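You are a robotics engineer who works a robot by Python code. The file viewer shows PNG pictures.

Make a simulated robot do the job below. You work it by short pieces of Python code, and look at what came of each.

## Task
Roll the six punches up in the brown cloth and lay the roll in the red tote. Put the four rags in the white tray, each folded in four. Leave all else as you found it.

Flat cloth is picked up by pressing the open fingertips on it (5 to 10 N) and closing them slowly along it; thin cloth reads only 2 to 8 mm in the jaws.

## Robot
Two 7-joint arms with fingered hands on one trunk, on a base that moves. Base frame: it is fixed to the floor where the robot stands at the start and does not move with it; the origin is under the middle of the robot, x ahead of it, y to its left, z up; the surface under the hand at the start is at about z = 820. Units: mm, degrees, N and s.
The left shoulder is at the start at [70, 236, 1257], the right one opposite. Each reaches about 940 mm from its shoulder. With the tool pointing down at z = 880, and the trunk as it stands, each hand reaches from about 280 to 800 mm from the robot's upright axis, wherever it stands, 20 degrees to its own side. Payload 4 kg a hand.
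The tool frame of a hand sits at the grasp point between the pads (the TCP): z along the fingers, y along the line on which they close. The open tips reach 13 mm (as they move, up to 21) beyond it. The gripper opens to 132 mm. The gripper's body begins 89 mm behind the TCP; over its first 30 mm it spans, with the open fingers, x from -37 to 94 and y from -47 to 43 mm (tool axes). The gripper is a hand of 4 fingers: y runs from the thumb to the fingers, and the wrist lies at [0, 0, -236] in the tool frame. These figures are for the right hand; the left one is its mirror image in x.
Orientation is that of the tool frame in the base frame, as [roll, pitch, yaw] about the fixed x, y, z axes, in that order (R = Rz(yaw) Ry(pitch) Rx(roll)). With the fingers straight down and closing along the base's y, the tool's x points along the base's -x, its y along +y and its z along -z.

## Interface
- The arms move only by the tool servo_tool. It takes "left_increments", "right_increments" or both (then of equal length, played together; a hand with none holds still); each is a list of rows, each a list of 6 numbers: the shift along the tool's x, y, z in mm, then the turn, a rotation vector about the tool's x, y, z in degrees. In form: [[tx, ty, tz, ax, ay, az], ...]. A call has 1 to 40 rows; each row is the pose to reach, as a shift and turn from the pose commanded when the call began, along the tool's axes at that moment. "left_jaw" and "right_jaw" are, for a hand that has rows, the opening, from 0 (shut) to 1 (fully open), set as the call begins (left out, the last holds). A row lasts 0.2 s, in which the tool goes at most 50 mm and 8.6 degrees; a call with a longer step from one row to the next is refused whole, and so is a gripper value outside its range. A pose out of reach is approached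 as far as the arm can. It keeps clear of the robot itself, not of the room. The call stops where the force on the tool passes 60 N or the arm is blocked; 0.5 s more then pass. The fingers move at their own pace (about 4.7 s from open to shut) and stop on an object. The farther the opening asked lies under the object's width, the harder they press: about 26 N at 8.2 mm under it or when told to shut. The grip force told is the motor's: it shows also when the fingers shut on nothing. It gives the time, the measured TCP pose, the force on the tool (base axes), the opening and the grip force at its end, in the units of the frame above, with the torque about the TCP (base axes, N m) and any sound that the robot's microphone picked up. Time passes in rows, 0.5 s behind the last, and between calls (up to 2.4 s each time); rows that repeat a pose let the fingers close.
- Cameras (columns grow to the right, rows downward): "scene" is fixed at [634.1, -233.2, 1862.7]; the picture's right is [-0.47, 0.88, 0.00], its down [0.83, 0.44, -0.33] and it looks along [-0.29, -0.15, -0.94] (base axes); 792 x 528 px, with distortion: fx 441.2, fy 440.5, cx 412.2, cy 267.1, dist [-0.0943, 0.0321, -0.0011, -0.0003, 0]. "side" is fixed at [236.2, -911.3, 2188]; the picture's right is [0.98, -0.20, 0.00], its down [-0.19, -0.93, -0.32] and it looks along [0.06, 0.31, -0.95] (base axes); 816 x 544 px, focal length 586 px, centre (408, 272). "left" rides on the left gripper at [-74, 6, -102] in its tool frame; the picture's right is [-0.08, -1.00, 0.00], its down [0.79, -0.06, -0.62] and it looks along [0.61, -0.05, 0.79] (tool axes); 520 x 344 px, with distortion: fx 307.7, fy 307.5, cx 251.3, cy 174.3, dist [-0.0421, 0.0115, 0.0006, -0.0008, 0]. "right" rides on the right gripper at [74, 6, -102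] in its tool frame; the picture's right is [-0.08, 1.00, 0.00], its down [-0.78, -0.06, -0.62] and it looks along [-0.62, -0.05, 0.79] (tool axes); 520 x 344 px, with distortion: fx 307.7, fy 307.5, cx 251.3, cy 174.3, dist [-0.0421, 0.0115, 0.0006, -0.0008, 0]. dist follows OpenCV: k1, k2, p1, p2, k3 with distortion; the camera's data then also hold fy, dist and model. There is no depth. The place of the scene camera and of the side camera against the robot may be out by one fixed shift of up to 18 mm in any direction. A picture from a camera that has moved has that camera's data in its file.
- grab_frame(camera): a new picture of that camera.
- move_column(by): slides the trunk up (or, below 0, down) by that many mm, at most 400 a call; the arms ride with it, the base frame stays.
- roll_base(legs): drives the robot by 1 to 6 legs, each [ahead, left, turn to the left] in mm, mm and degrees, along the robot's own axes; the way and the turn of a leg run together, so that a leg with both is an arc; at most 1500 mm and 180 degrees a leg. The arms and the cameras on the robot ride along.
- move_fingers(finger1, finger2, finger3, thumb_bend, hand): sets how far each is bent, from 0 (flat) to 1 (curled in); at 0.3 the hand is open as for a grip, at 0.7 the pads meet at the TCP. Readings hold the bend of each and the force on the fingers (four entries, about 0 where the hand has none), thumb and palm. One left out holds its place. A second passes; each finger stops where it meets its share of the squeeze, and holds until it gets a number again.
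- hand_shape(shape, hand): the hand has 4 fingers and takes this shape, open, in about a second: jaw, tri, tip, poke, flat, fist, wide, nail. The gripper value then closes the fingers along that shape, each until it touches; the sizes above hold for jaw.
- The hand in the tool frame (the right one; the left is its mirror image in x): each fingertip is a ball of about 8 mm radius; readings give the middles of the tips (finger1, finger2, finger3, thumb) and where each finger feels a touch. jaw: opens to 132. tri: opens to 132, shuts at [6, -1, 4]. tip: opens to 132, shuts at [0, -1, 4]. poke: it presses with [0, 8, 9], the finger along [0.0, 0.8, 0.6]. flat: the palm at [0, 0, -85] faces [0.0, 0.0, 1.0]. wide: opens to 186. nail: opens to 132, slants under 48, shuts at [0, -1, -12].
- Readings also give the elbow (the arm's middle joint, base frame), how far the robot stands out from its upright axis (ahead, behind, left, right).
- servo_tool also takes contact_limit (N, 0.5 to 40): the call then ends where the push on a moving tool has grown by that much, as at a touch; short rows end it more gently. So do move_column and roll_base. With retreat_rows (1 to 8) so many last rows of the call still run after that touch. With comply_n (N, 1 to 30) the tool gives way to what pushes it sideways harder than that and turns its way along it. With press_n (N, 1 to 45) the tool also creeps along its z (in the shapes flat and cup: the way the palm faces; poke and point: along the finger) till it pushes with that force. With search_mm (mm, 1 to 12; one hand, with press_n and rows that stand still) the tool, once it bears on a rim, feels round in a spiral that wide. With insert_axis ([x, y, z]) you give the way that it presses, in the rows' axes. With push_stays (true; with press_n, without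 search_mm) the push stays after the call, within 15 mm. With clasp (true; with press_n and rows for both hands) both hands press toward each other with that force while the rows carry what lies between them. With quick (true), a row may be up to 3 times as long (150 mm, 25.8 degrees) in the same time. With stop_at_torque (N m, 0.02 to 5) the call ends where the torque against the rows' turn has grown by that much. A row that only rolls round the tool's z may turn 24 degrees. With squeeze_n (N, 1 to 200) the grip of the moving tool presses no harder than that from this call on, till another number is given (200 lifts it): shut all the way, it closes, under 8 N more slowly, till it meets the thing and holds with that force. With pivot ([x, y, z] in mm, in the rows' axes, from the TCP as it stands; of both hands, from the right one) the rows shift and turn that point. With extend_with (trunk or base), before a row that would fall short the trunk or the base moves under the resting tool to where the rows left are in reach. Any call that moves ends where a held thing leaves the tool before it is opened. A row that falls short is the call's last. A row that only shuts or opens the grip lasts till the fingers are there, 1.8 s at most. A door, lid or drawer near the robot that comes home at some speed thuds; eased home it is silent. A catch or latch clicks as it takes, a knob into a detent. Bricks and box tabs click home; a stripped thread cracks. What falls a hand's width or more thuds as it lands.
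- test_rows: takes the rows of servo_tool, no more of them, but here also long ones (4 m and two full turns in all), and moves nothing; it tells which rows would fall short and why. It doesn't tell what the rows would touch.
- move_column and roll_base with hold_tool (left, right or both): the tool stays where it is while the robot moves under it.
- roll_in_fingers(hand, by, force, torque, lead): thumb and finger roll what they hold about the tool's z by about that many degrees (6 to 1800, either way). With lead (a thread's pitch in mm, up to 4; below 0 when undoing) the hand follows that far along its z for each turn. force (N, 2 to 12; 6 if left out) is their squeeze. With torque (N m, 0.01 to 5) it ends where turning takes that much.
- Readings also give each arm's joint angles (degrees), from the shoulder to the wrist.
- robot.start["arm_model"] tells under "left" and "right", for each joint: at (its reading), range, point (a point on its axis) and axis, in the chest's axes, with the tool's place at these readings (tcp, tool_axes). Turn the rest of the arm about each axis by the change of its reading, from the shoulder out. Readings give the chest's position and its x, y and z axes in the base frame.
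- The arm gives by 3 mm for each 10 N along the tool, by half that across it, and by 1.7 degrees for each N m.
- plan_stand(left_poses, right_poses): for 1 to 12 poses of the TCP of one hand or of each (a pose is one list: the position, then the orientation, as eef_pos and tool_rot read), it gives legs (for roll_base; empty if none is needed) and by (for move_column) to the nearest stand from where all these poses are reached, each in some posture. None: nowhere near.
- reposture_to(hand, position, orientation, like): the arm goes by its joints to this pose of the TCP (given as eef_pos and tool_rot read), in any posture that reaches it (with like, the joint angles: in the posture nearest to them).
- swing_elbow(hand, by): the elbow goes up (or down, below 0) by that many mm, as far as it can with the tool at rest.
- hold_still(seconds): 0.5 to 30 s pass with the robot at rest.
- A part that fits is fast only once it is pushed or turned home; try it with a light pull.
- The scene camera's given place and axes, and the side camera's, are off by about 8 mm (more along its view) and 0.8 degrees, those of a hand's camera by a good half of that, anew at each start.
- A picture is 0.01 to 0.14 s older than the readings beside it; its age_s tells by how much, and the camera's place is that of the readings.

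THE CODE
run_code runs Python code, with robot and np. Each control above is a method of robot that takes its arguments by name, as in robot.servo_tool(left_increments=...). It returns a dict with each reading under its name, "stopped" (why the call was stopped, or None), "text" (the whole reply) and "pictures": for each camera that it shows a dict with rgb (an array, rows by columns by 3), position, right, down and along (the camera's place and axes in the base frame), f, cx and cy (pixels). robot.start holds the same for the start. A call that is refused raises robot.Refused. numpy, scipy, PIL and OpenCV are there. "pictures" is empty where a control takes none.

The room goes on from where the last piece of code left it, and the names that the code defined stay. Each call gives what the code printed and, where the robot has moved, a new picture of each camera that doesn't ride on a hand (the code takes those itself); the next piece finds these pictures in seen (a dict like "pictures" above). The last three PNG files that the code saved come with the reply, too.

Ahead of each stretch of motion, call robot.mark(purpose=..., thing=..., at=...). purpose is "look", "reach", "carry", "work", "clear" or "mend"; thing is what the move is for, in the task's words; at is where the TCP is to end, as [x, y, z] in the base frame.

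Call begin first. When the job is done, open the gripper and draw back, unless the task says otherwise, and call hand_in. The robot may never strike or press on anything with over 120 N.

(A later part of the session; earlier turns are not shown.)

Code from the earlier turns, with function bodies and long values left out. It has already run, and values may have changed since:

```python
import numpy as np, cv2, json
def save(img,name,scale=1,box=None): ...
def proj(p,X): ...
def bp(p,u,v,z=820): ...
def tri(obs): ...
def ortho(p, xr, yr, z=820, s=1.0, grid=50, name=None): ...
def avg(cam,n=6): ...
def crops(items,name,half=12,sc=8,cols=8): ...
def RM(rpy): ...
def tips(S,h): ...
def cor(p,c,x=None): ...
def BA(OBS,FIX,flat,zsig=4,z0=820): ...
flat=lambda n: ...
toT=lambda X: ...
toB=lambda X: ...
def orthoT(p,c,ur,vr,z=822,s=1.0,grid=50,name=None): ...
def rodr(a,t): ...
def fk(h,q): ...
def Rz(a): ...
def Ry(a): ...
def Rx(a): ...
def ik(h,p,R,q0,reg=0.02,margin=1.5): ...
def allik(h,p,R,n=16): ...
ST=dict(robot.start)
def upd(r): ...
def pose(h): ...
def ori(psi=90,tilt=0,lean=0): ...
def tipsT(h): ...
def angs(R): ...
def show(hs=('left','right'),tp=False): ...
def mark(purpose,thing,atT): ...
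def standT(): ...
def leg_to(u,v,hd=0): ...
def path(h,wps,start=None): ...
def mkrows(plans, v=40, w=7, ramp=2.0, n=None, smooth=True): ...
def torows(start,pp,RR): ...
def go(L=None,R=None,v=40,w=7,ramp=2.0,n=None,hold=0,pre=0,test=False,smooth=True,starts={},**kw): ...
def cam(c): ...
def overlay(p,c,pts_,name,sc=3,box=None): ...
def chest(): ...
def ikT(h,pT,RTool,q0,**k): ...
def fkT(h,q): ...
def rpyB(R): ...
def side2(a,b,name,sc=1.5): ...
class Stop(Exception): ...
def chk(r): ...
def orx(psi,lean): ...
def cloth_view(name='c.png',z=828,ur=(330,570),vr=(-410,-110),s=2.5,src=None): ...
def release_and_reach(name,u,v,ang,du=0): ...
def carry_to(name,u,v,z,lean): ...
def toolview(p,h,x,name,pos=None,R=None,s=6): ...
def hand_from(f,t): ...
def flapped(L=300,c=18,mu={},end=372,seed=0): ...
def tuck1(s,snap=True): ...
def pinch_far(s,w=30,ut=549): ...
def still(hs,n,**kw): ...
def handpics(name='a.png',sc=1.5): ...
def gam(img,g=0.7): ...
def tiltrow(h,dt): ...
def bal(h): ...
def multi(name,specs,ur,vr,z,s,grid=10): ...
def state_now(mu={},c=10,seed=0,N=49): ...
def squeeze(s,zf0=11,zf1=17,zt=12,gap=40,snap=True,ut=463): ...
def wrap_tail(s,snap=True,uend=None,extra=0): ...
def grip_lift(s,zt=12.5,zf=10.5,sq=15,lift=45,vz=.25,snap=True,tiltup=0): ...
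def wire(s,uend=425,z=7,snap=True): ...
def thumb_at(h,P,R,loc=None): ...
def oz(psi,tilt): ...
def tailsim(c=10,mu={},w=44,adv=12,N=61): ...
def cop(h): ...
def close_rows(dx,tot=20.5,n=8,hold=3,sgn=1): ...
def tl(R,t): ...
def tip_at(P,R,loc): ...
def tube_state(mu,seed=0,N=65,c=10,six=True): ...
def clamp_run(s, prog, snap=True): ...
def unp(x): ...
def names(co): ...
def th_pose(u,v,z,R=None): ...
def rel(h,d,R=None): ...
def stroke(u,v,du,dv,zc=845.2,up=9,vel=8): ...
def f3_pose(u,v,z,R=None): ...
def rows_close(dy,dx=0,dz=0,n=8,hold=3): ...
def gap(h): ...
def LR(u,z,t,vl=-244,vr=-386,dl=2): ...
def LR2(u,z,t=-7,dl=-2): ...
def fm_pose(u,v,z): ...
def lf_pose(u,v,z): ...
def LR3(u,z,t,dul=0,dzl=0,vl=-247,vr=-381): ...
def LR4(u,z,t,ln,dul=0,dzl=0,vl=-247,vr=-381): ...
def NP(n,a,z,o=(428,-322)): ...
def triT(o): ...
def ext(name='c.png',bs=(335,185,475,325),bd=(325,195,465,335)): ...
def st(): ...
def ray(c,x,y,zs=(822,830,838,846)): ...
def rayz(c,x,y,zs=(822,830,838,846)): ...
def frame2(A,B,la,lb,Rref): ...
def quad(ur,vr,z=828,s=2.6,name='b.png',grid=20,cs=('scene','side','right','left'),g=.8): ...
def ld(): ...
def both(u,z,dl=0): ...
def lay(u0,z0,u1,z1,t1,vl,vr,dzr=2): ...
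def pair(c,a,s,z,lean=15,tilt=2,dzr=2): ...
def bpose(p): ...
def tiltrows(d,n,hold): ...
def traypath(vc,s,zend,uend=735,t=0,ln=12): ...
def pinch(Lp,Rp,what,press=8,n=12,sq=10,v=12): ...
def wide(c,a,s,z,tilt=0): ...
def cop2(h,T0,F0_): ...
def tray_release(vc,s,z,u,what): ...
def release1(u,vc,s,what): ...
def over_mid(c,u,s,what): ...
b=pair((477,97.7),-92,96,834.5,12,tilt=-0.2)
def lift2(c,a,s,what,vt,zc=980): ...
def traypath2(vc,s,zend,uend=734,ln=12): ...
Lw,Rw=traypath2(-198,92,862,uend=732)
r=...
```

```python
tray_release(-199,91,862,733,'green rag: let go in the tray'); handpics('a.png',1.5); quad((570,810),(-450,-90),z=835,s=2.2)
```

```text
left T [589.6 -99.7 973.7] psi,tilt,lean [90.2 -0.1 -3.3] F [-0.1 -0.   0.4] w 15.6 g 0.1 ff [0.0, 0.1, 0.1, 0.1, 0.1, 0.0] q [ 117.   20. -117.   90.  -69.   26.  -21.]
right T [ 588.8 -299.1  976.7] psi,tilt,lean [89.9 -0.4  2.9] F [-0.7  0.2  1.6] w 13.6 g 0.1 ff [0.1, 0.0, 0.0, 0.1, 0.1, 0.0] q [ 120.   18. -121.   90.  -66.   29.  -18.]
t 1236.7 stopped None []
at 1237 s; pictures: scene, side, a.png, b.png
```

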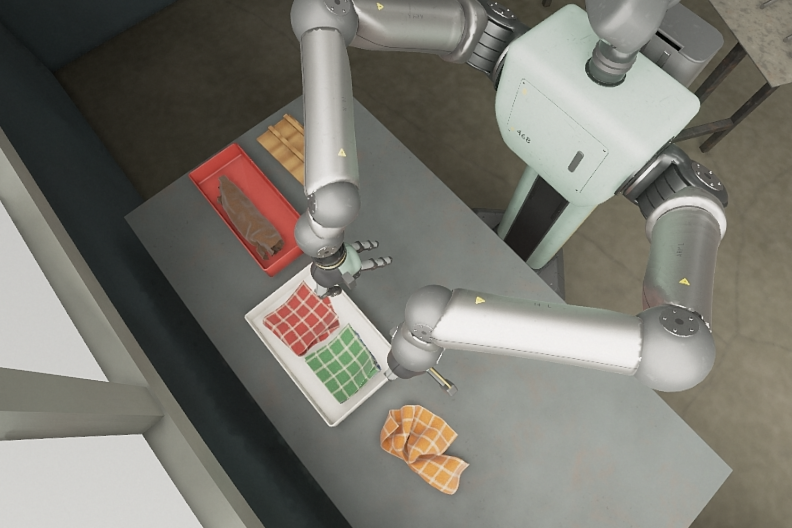

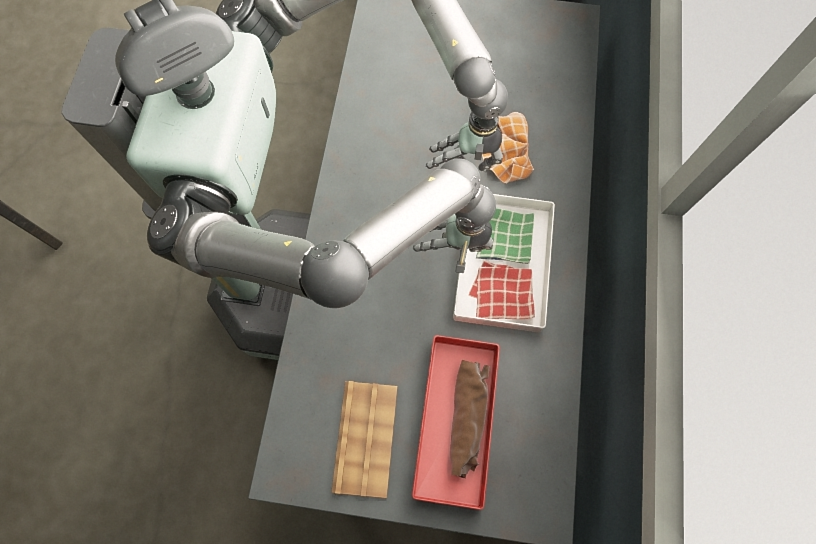

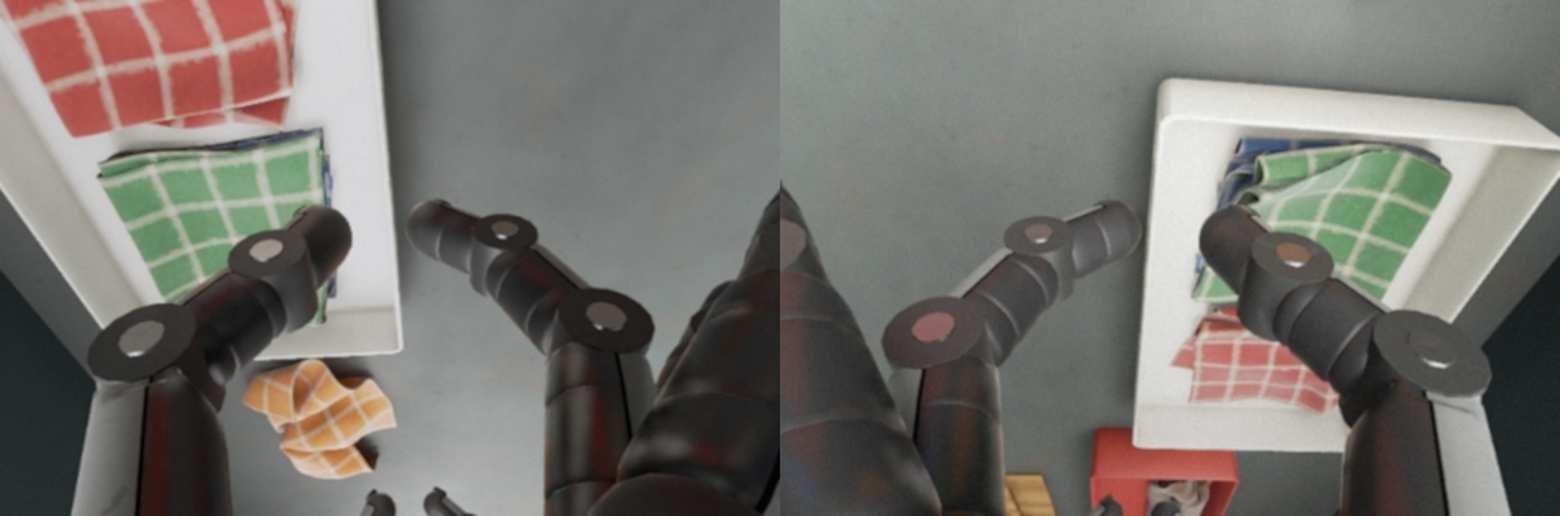

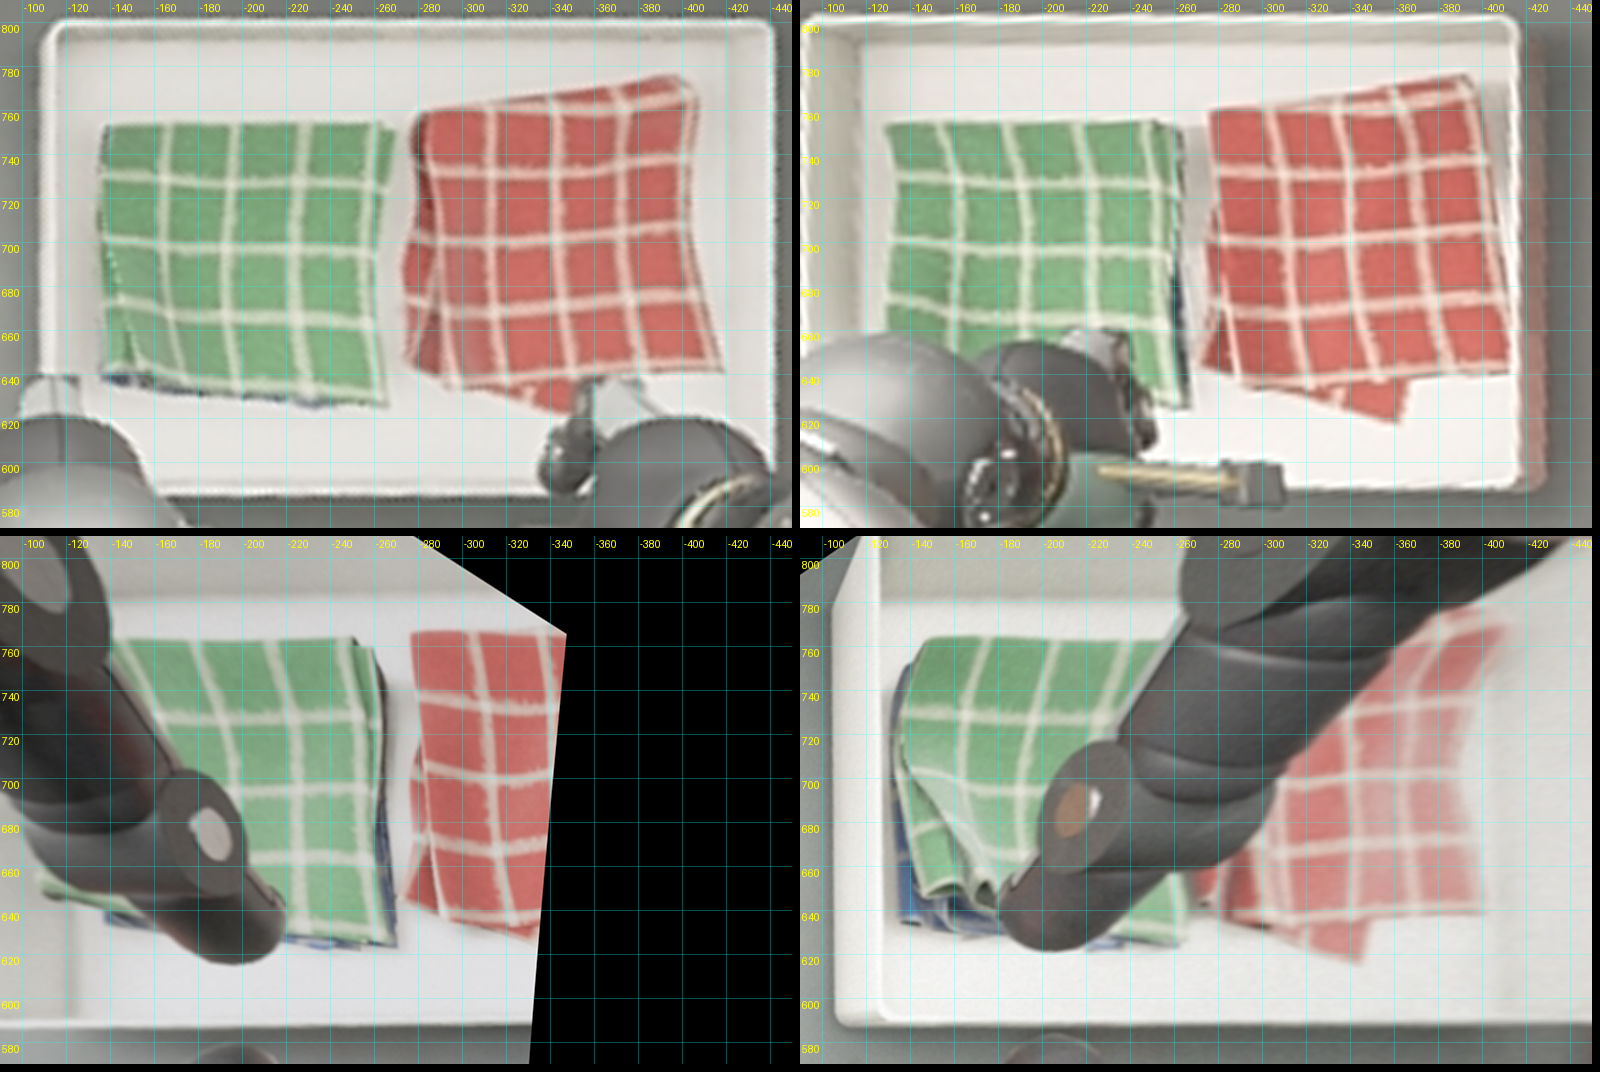

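```python
mark('mend','red rag: square its corners',[640,-335,842])
upd(robot.hand_shape(shape='jaw',hand='right'))
Rw=[(np.array([610,-320,945.]),oz(40,3)),(np.array([640,-335,880.]),oz(-32,8))]
r=go(R=Rw,v=30,w=8,test=True)
if 'every row' in r['text']:
    r=go(R=Rw,v=30,w=8,right_jaw=0.17,hold=3); chk(r); show(('right',),tp=True)
    T0=np.array(ST['right_ft_torque']); Fz0=np.array(ST['right_force']); print(T0,Fz0)
    handpics('a.png',1.5); quad((590,790),(-440,-250),z=827,s=4,cs=('right','left'))
```

```text
18 rows: every row is in reach
right fingertips at the last pose, as now bent (base frame): [[534.0, -467.0, 885.0], [546.0, -486.0, 884.0], [562.0, -503.0, 885.0], [432.0, -577.0, 866.0]]
right T [ 640.3 -334.6  879.8] psi,tilt,lean [-32.   -4.1   6.7] F [-0.7  0.3  1.7] w 21.8 g 0.0 ff [0.1, 0.0, 0.0, 0.1, 0.0, 0.0] q [  99.   26. -106.   80.  -71.   10.   88.]
   tips [[22.8, 18.6, 4.6], [0.0, 18.7, 6.2], [-23.1, 19.1, 5.4], [0.1, -20.9, 3.5]] bend [0.63, 0.63, 0.63, 0.63] T [[631.1, -306.3, 877.8], [650.6, -318.2, 876.2], [670.3, -330.3, 877.0], [629.4, -351.7, 873.5]]
t 1242.0 stopped None []
[-0.12 -0.07 -0.01] [-0.6  0.5  1.7]
at 1242 s; pictures: scene, side, a.png, b.png
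```

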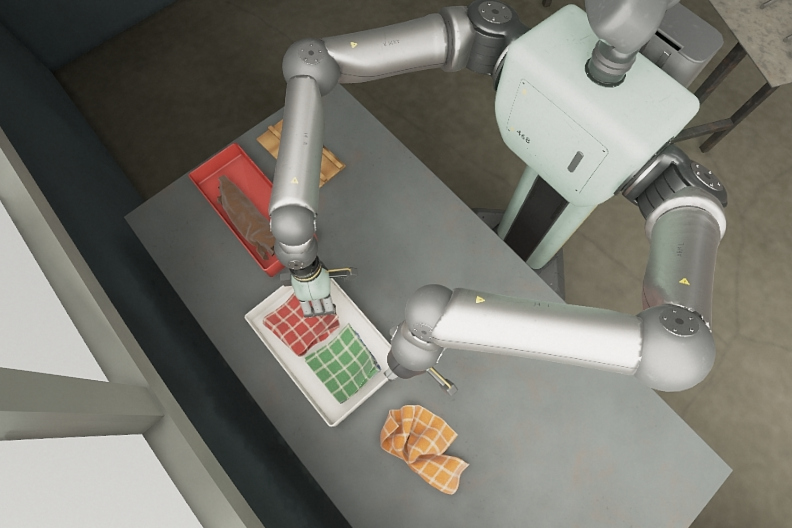

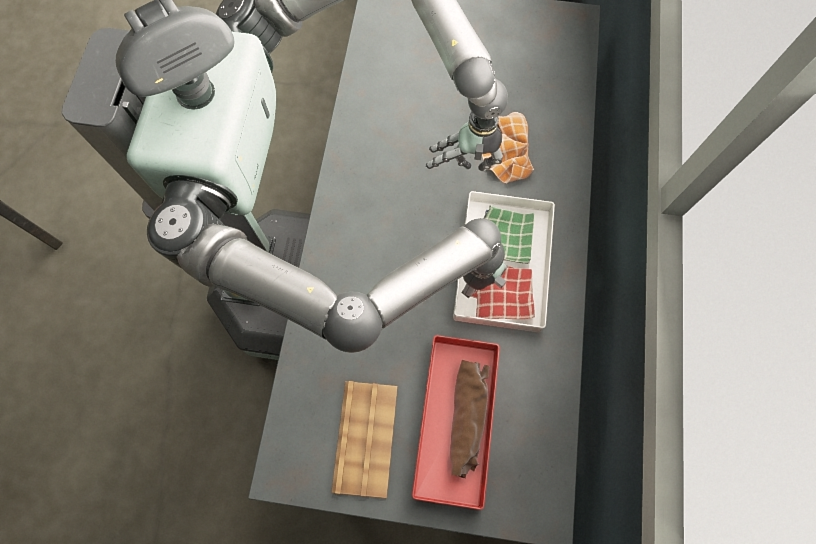

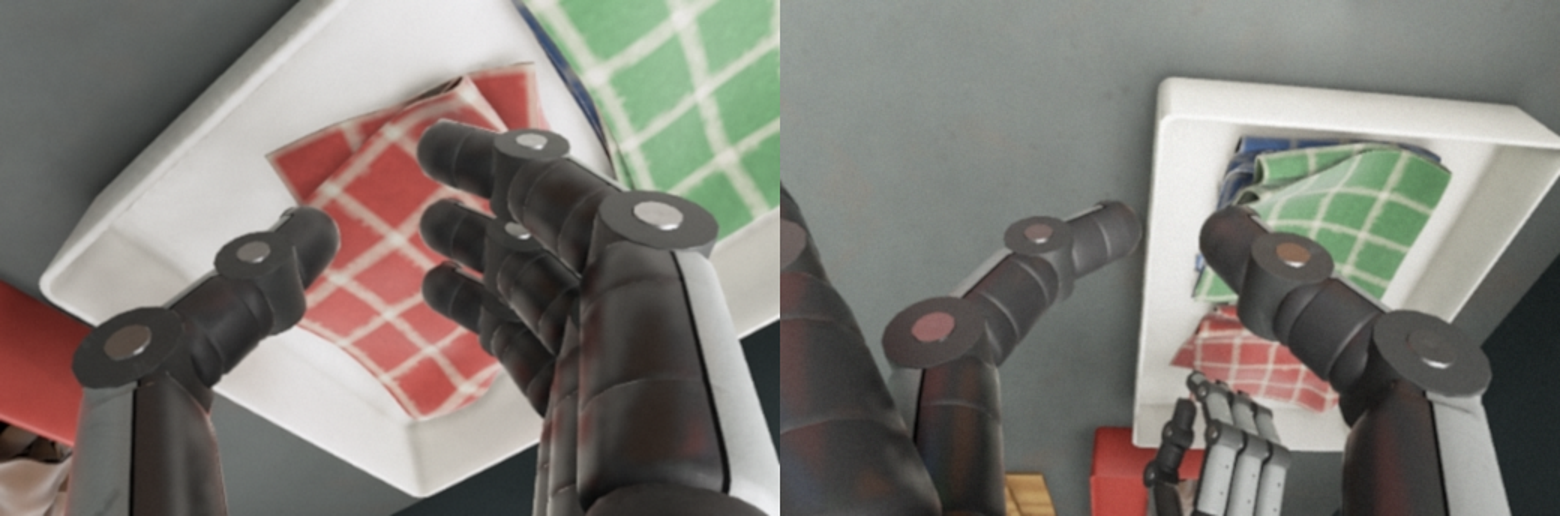

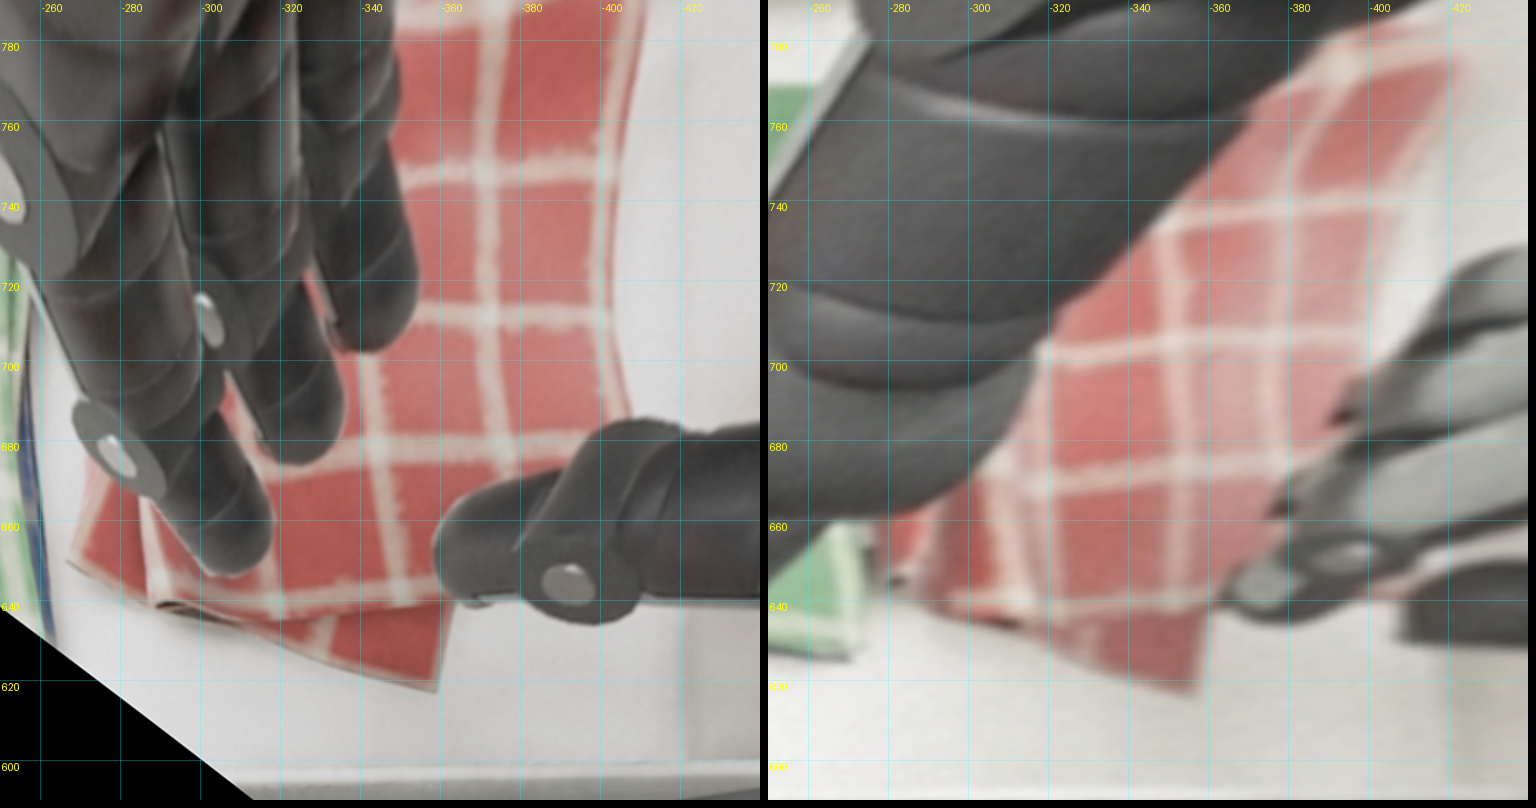

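```python
st()
```

```text
R [ 640. -335.  880.] [-0.7  0.3  1.7] 39.7 | L [-0.   0.1  0.5] 33.0 0.1 [[489.0, 982.0], [573.0, 969.0], [487.0, 988.0], [606.0, 970.0]]
at 1242 s; pictures: none, as the robot has not moved
```

```python
quad((540,860),(-460,220),z=835,s=1.3,name='b.png',cs=('scene','side'))
handpics('a.png',1.5)
```

```text
at 1242 s; pictures: b.png, a.png
```

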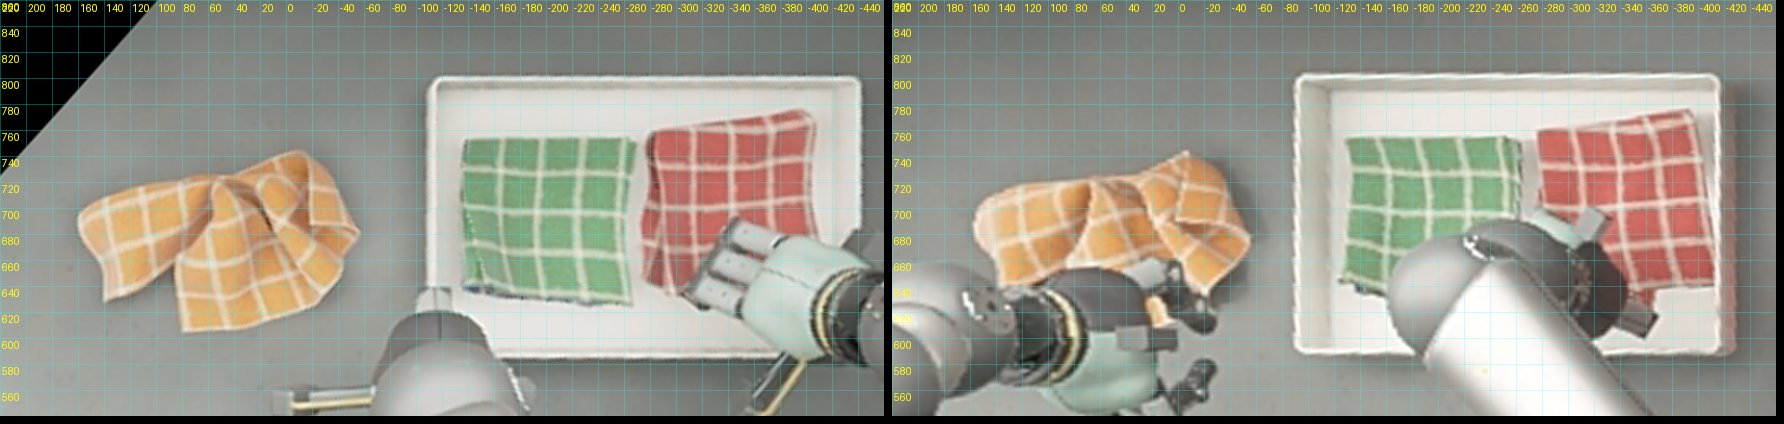

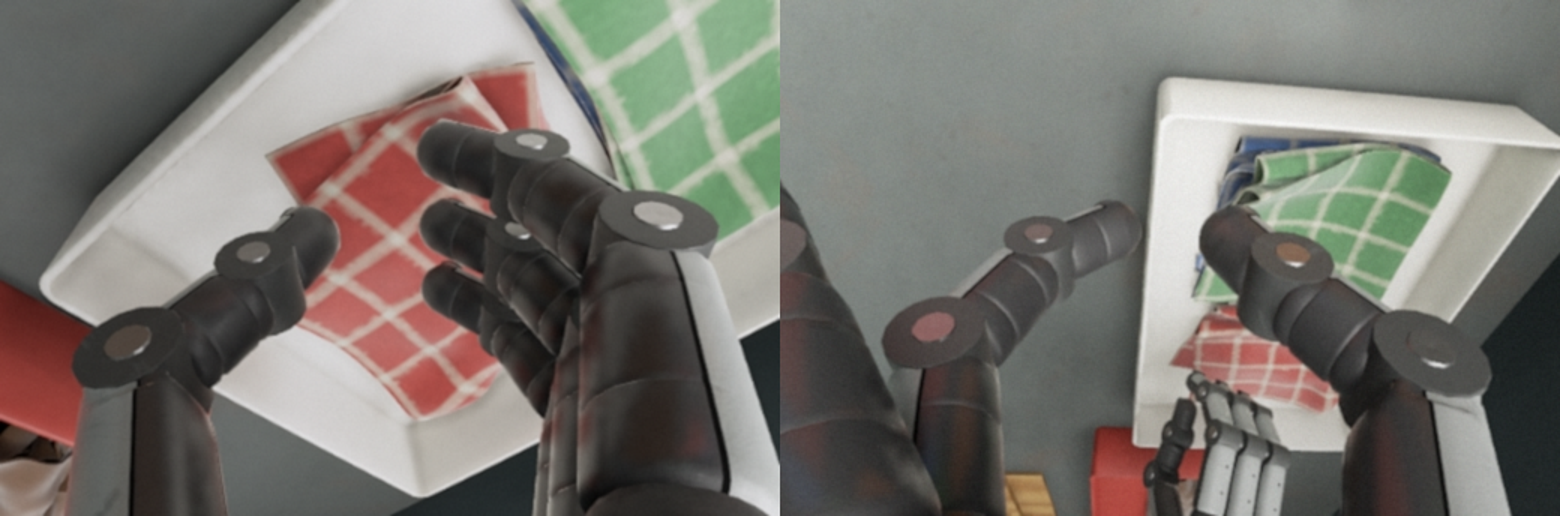

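```python
mark('work','red rag',[640,-335,840])
R_=oz(-32,8)
r=go(R=[((640,-335,848),R_)],v=14); chk(r)
print(cop2('right',T0,Fz0), tipsT('right').round(1).tolist())
r=go(R=[((640,-335,840),R_)],n=4,hold=2,contact_limit=4)
print(r['stopped'],cop2('right',T0,Fz0), tipsT('right').round(1).tolist(), ST['right_finger forces']); show(('right',))
handpics('a.png',1.5)
```

```text
[46.  -4.2  0. ] [[629.8, -306.8, 845.8], [649.4, -318.5, 844.2], [669.2, -330.4, 845.0], [628.5, -352.1, 841.1]]
stopped in row 5 (right hand): the force on the tool changed by as much as was asked; the commanded pose now lies on the row's line, as far along as the tool got [ 42.5 -34.    0.8] [[630.8, -307.4, 840.0], [650.3, -319.2, 838.4], [670.0, -331.3, 839.1], [629.2, -352.7, 835.7]] [0.0, 0.0, 0.0, 0.0, 0.1, 0.1]
right T [ 640.  -335.6  842. ] psi,tilt,lean [-31.9  -3.9   6.6] F [-0.6  0.1  2.5] w 21.8 g 0.1 ff [0.0, 0.0, 0.0, 0.0, 0.1, 0.1] q [  95.   25. -107.   78.  -68.    8.   86.]
t 1244.8 stopped stopped in row 5 (right hand): the force on the tool changed by as much as was asked; the commanded pose now lies on the row's line, as far along as the tool got []
at 1245 s; pictures: scene, side, a.png
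```

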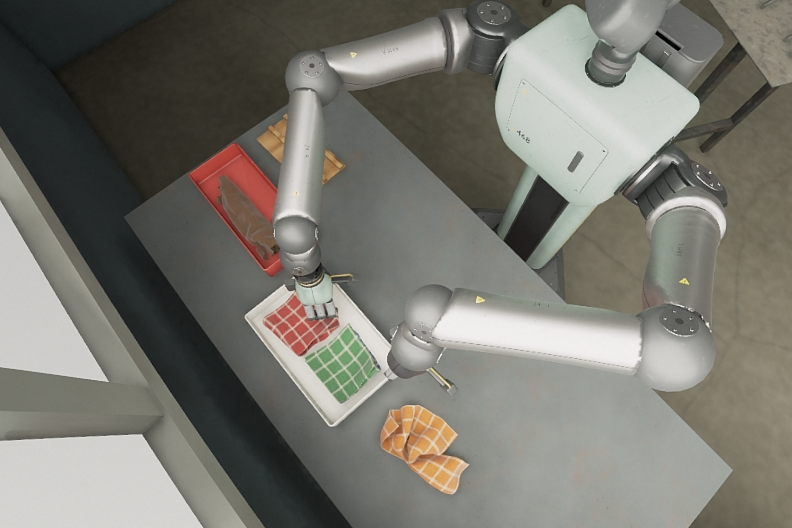

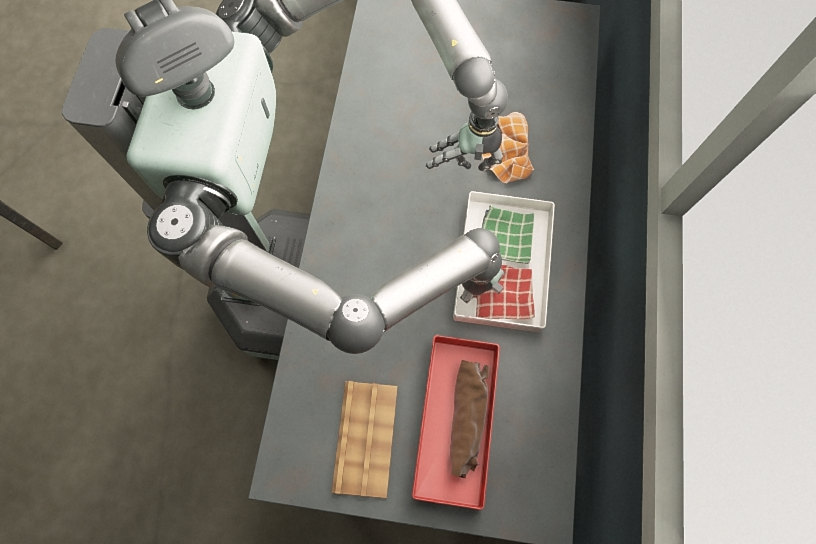

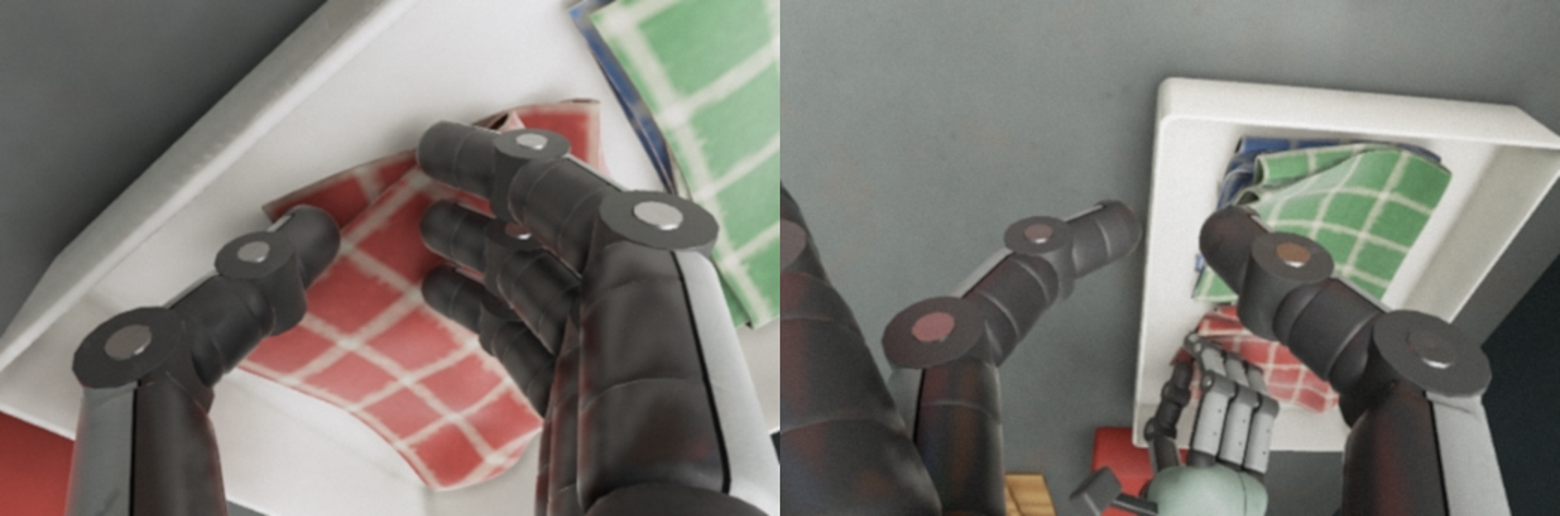

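```python
r=still(('right',),4,press_n=4)
print(r['stopped'],cop2('right',T0,Fz0), tipsT('right').round(1).tolist(), ST['right_finger forces'], ST['right_fingertips']); show(('right',))
print([k for k in ST if 'right' in k])
print(ST['text'][-900:])
```

```text
None [ 21.6 -24.2   2.2] [[631.0, -307.1, 839.6], [650.4, -319.0, 838.0], [670.2, -331.0, 838.7], [629.3, -352.7, 835.9]] [0.0, 0.0, 0.0, 0.0, 0.0, 0.0] [[22.8, 18.6, 4.6], [0.0, 18.7, 6.2], [-23.1, 19.1, 5.4], [0.0, -21.0, 2.9]]
right T [ 640.2 -335.4  841.6] psi,tilt,lean [-31.9  -3.9   6.6] F [-0.7 -0.2  3.9] w 22.8 g 0.1 ff [0.0, 0.0, 0.0, 0.0, 0.0, 0.0] q [  95.   25. -107.   78.  -68.    8.   86.]
t 1245.7 stopped None []
['right_eef_pos', 'right_tool_rot', 'right_force', 'right_ft_torque', 'right_width', 'right_grip_force', 'right_shape', 'right_bend', 'right_finger forces', 'right_fingertips', 'right_joint angles', 'right_elbow', "right joints allow a turn about the tool's z of", 'right_mean force', 'right_touch', 'stopped in row 5 (right hand)', 'stopped in row 7 (right hand)', 'stopped in row 3 (right hand)', 'stopped in row 4 (right hand)', 'stopped in row 1 (right hand)', 'right hand out of reach, approached as far as the arm can']
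0]
left_elbow: [408.0, -12.0, 1344.0]
right_eef_pos: [488.7, -532.4, 841.6]
right_tool_rot: [172.3, -0.2, 128.1]
right_force: [-0.7, 0.0, 3.9]
right_mean force: [-0.31, 0.21, 3.28]
right_ft_torque: [-0.12, 0.0, 0.0]
right_width: 22.8
right_grip_force: 0.1
right_shape: jaw
right_bend: [0.63, 0.63, 0.63, 0.63]
right_finger forces: [0.0, 0.0, 0.0, 0.0, 0.0, 0.0]
right_fingertips: [[22.8, 18.6, 4.6], [0.0, 18.7, 6.2], [-23.1, 19.1, 5.4], [0.0, -21.0, 2.9]]
right_joint angles: [94.8, 24.9, -107.4, 77.9, -68.0, 8.0, 86.5]
right_elbow: [196.9, -665.0, 1219.9]
right joints allow a turn about the tool's z of: [90.0, -280.0]
trunk travel left (down, up): [-681.0, 259.0]
robot x, y, heading: [-59.4, -195.1, -19.7]
stands out: [690.0, 290.0, 410.0, 440.0]
chest position: [-51.8, -198.5, 1201.2]
chest axes: [[0.9407, -0.3392, -0.0041], [0.3392, 0.9407, 0.0001], [0.0038, -0.0015, 1.0]]
stops so far: 1
at 1246 s; pictures: scene, side
```

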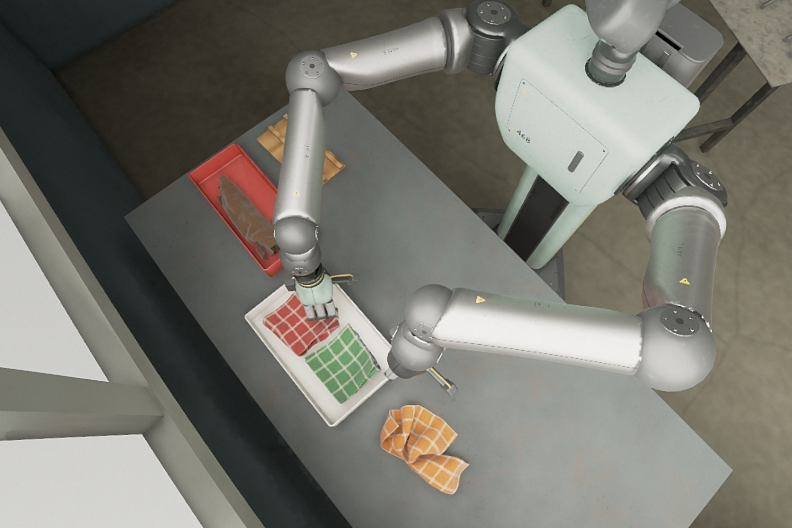

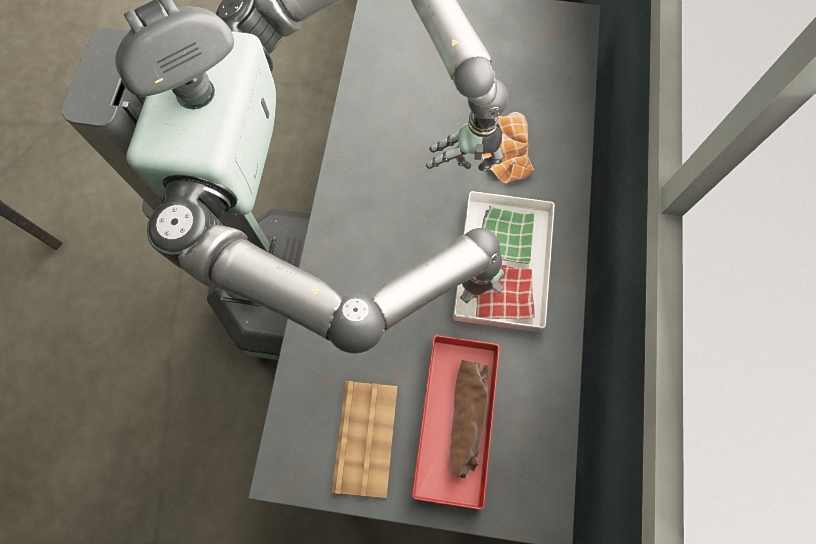

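```python
mark('work','red rag',[639.5,-332,841])
p,_=pose('right')
r=go(R=[((639.5,-332,p[2]),oz(-18,4.5))],n=6,hold=2,press_n=4.5,right_jaw=0.38)
print(r['stopped'],cop2('right',T0,Fz0), tipsT('right').round(1).tolist(), ST['right_finger forces'], ST['right_fingertips']); show(('right',))
handpics('a.png',1.5)
quad((590,800),(-440,-240),z=830,s=3,name='b.png',cs=('side','right'))
```

```text
None [ 2.6 -5.2  1.7] [[625.3, -302.0, 835.5], [646.8, -309.0, 836.8], [668.4, -315.6, 836.6], [631.9, -356.3, 834.3]] [0.0, 0.1, 0.0, 0.0, 0.0, 0.0] [[23.1, 22.8, 5.8], [0.4, 22.9, 4.5], [-22.1, 23.3, 4.8], [-0.1, -26.7, 3.3]]
right T [ 640.  -331.2  839.6] psi,tilt,lean [-18.   -1.4   4.1] F [-0.4  0.7  3.4] w 35.4 g 1.9 ff [0.0, 0.1, 0.0, 0.0, 0.0, 0.0] q [  96.   21. -111.   74.  -69.   12.   72.]
t 1247.7 stopped None []
at 1248 s; pictures: scene, side, a.png, b.png
```

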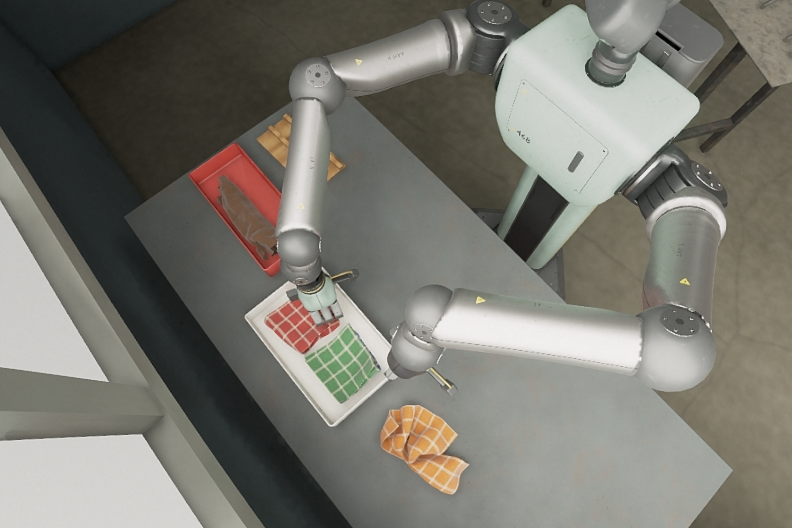

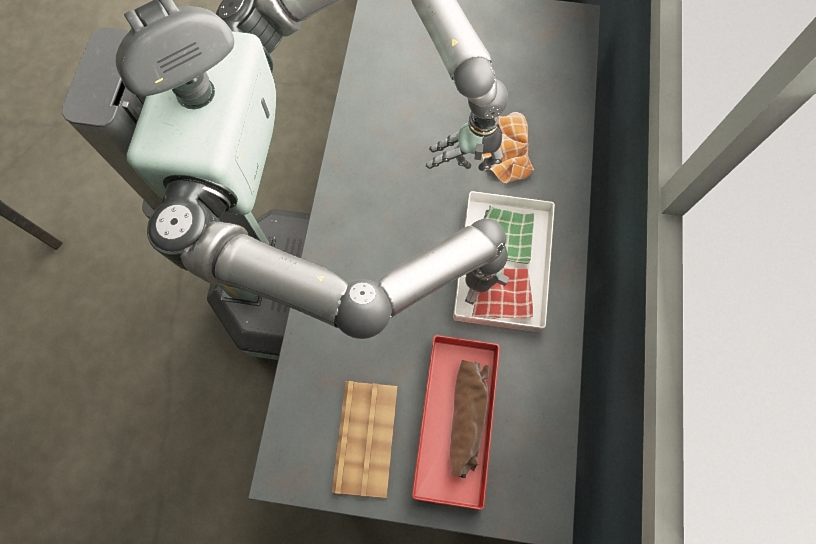

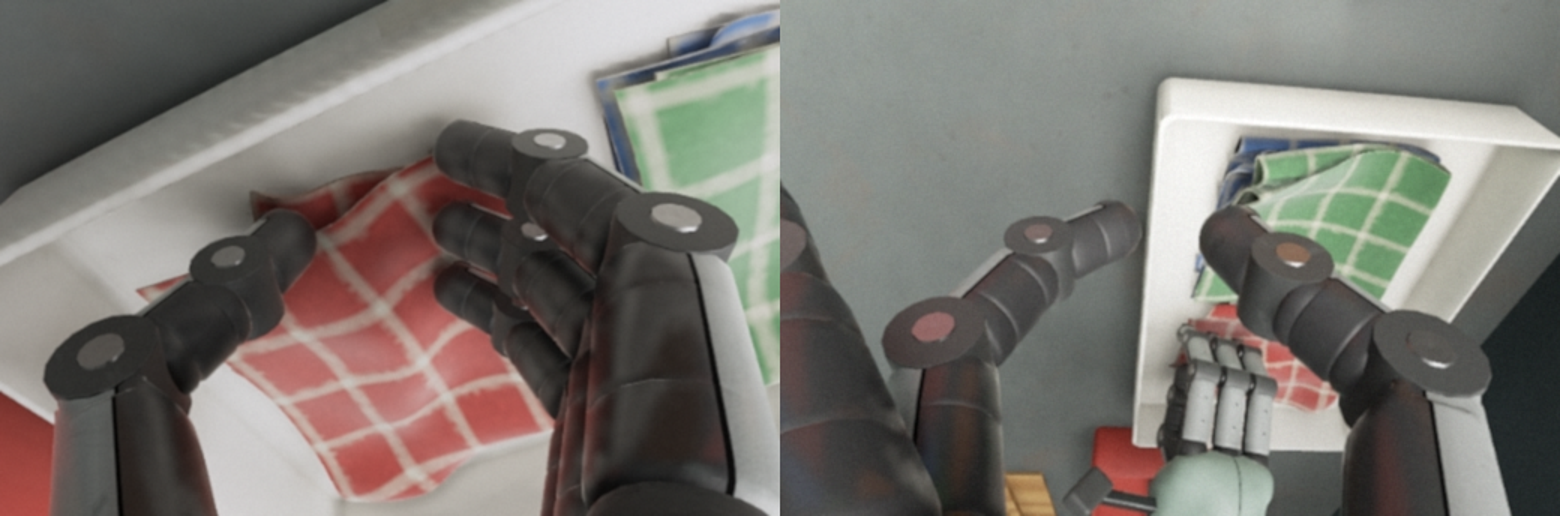

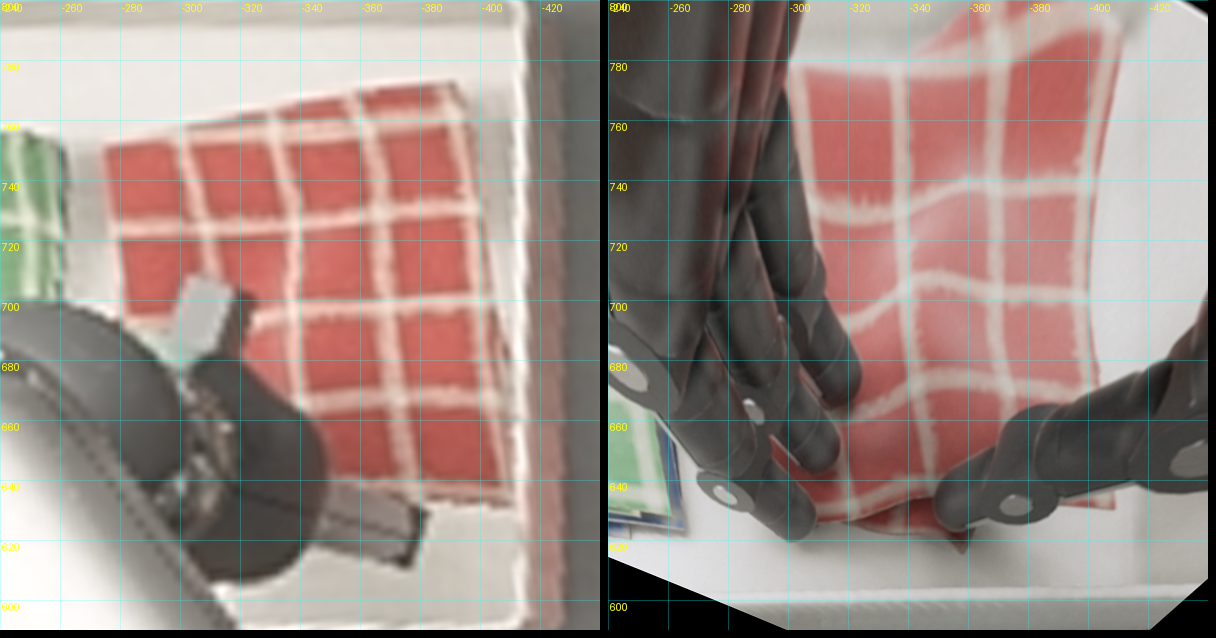

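```python
p,_=pose('right')
r=go(R=[((638.5,-331,p[2]),oz(-10,4.0))],n=6,hold=2,press_n=3.6,right_jaw=0.5)
print(r['stopped'],cop2('right',T0,Fz0), tipsT('right').round(1).tolist(), ST['right_finger forces'], ST['right_fingertips']); show(('right',))
handpics('a.png',1.5)
quad((590,800),(-440,-240),z=830,s=3,name='b.png',cs=('side','right'))
```

```text
None [12.9 16.  -0. ] [[620.6, -297.0, 837.0], [643.7, -297.2, 837.1], [666.1, -305.3, 836.5], [632.9, -362.4, 834.4]] [0.1, 0.0, 0.0, 0.0, 0.1, 0.1] [[23.4, 31.3, 5.4], [0.6, 35.1, 5.5], [-22.9, 31.1, 5.8], [-0.2, -31.0, 3.5]]
right T [ 638.1 -332.2  840.1] psi,tilt,lean [-10.1  -0.6   4.1] F [-0.5  0.3  1.7] w 47.3 g 1.8 ff [0.1, 0.0, 0.0, 0.0, 0.1, 0.1] q [  97.   20. -112.   74.  -69.   13.   65.]
t 1249.9 stopped None []
at 1250 s; pictures: scene, side, a.png, b.png
```

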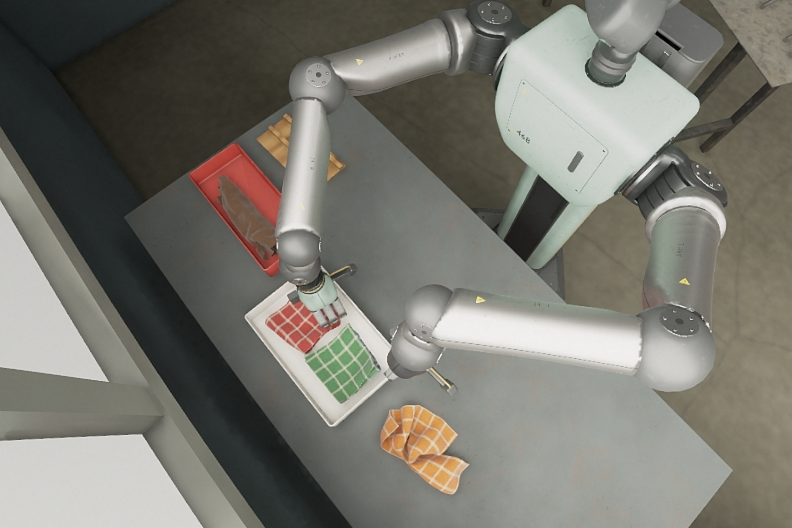

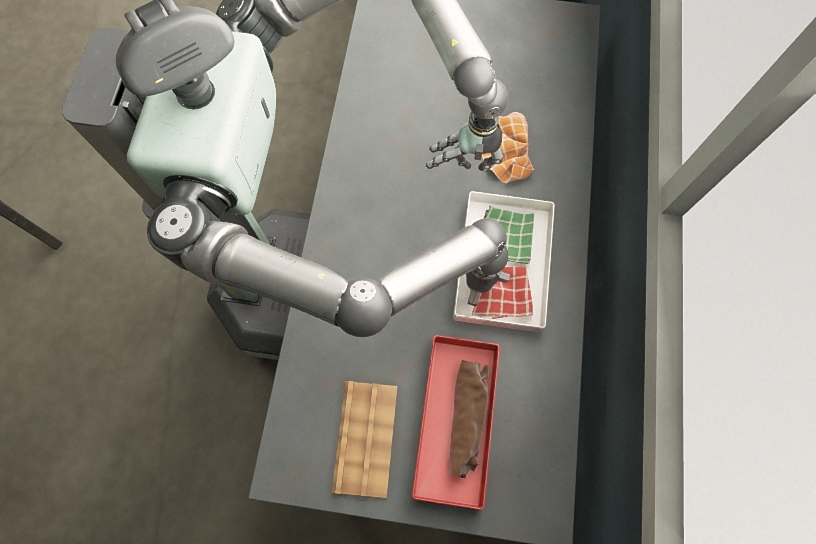

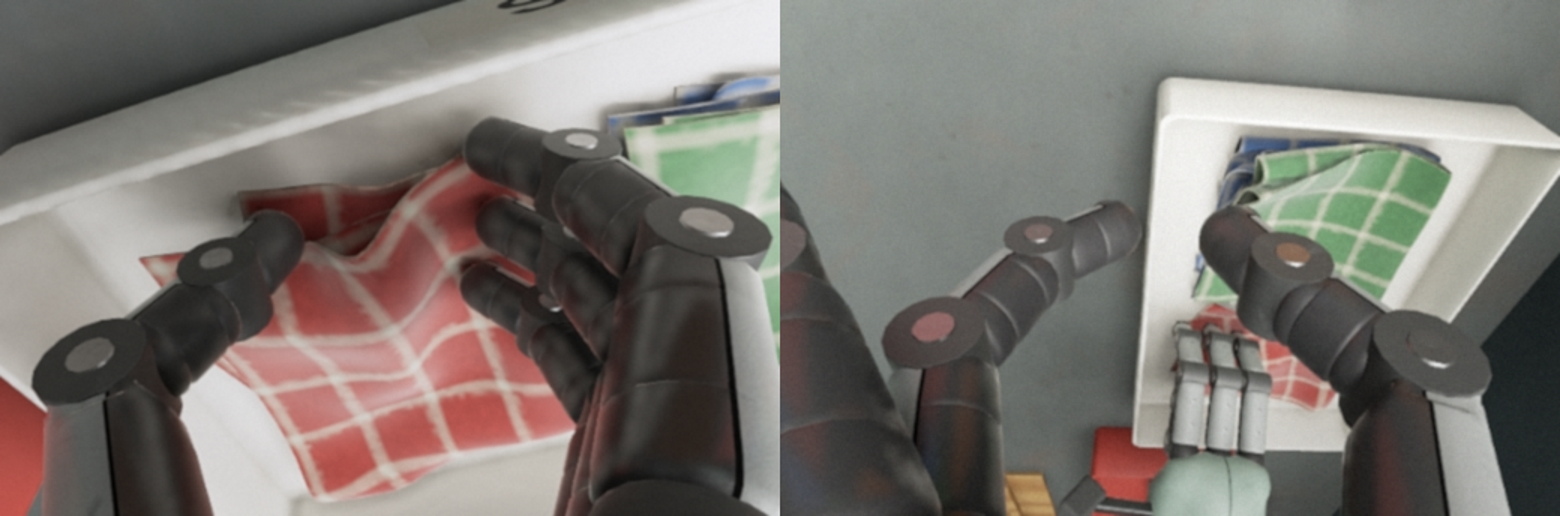

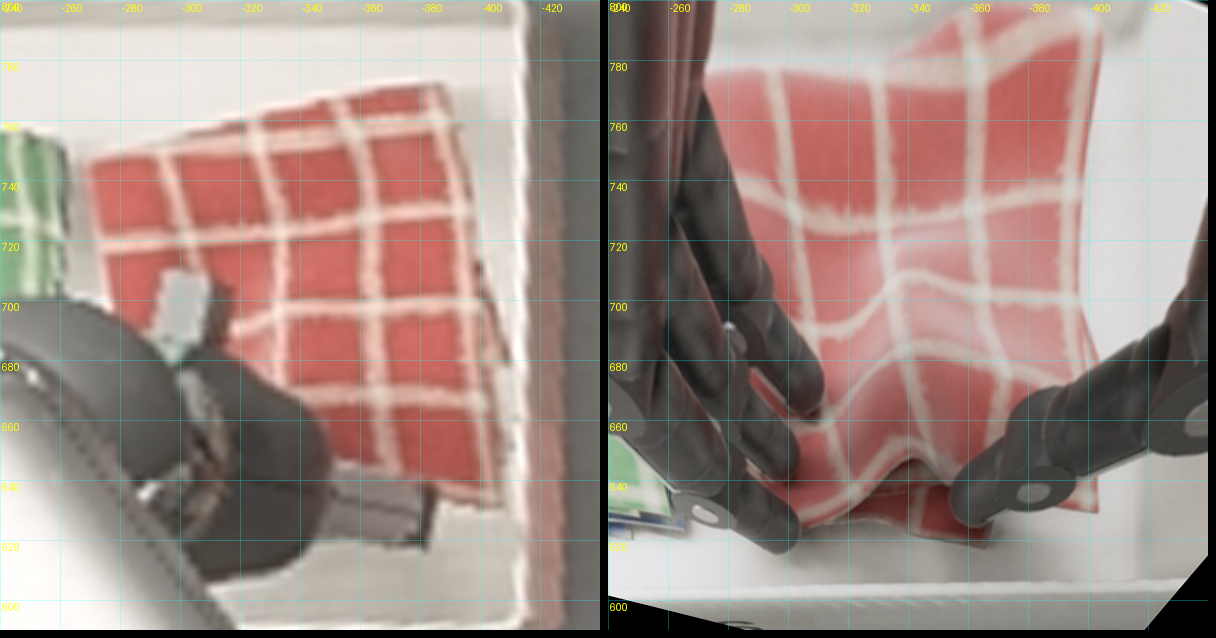

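```python
mark('clear','red rag',[580,-345,975])
p,R_=pose('right')
W=[((p[0],p[1],866),R_),((632,-334,910),oz(0,2)),((580,-345,975),oz(55,0))]
r=go(R=W,v=[12,25,32],w=8,right_jaw=0.42); print(r['stopped']); show()
handpics('a.png',1.5)
quad((590,800),(-440,-240),z=830,s=3,name='b.png',cs=('scene','right'))
```

```text
None
left T [ 589.3 -100.   974.3] psi,tilt,lean [90.3 -0.2 -3.3] F [-0.1 -0.   0.4] w 15.6 g 0.1 ff [0.1, 0.0, 0.0, 0.0, 0.0, 0.0] q [ 118.   20. -117.   90.  -69.   26.  -21.]
right T [ 580.1 -345.   975. ] psi,tilt,lean [55.1 -0.2 -0. ] F [-0.7  0.5  1.9] w 55.1 g 0.2 ff [0.1, 0.1, 0.0, 0.0, 0.0, 0.0] q [ 120.   23. -120.   94.  -71.   26.   12.]
t 1253.0 stopped None []
at 1253 s; pictures: scene, side, a.png, b.png
```

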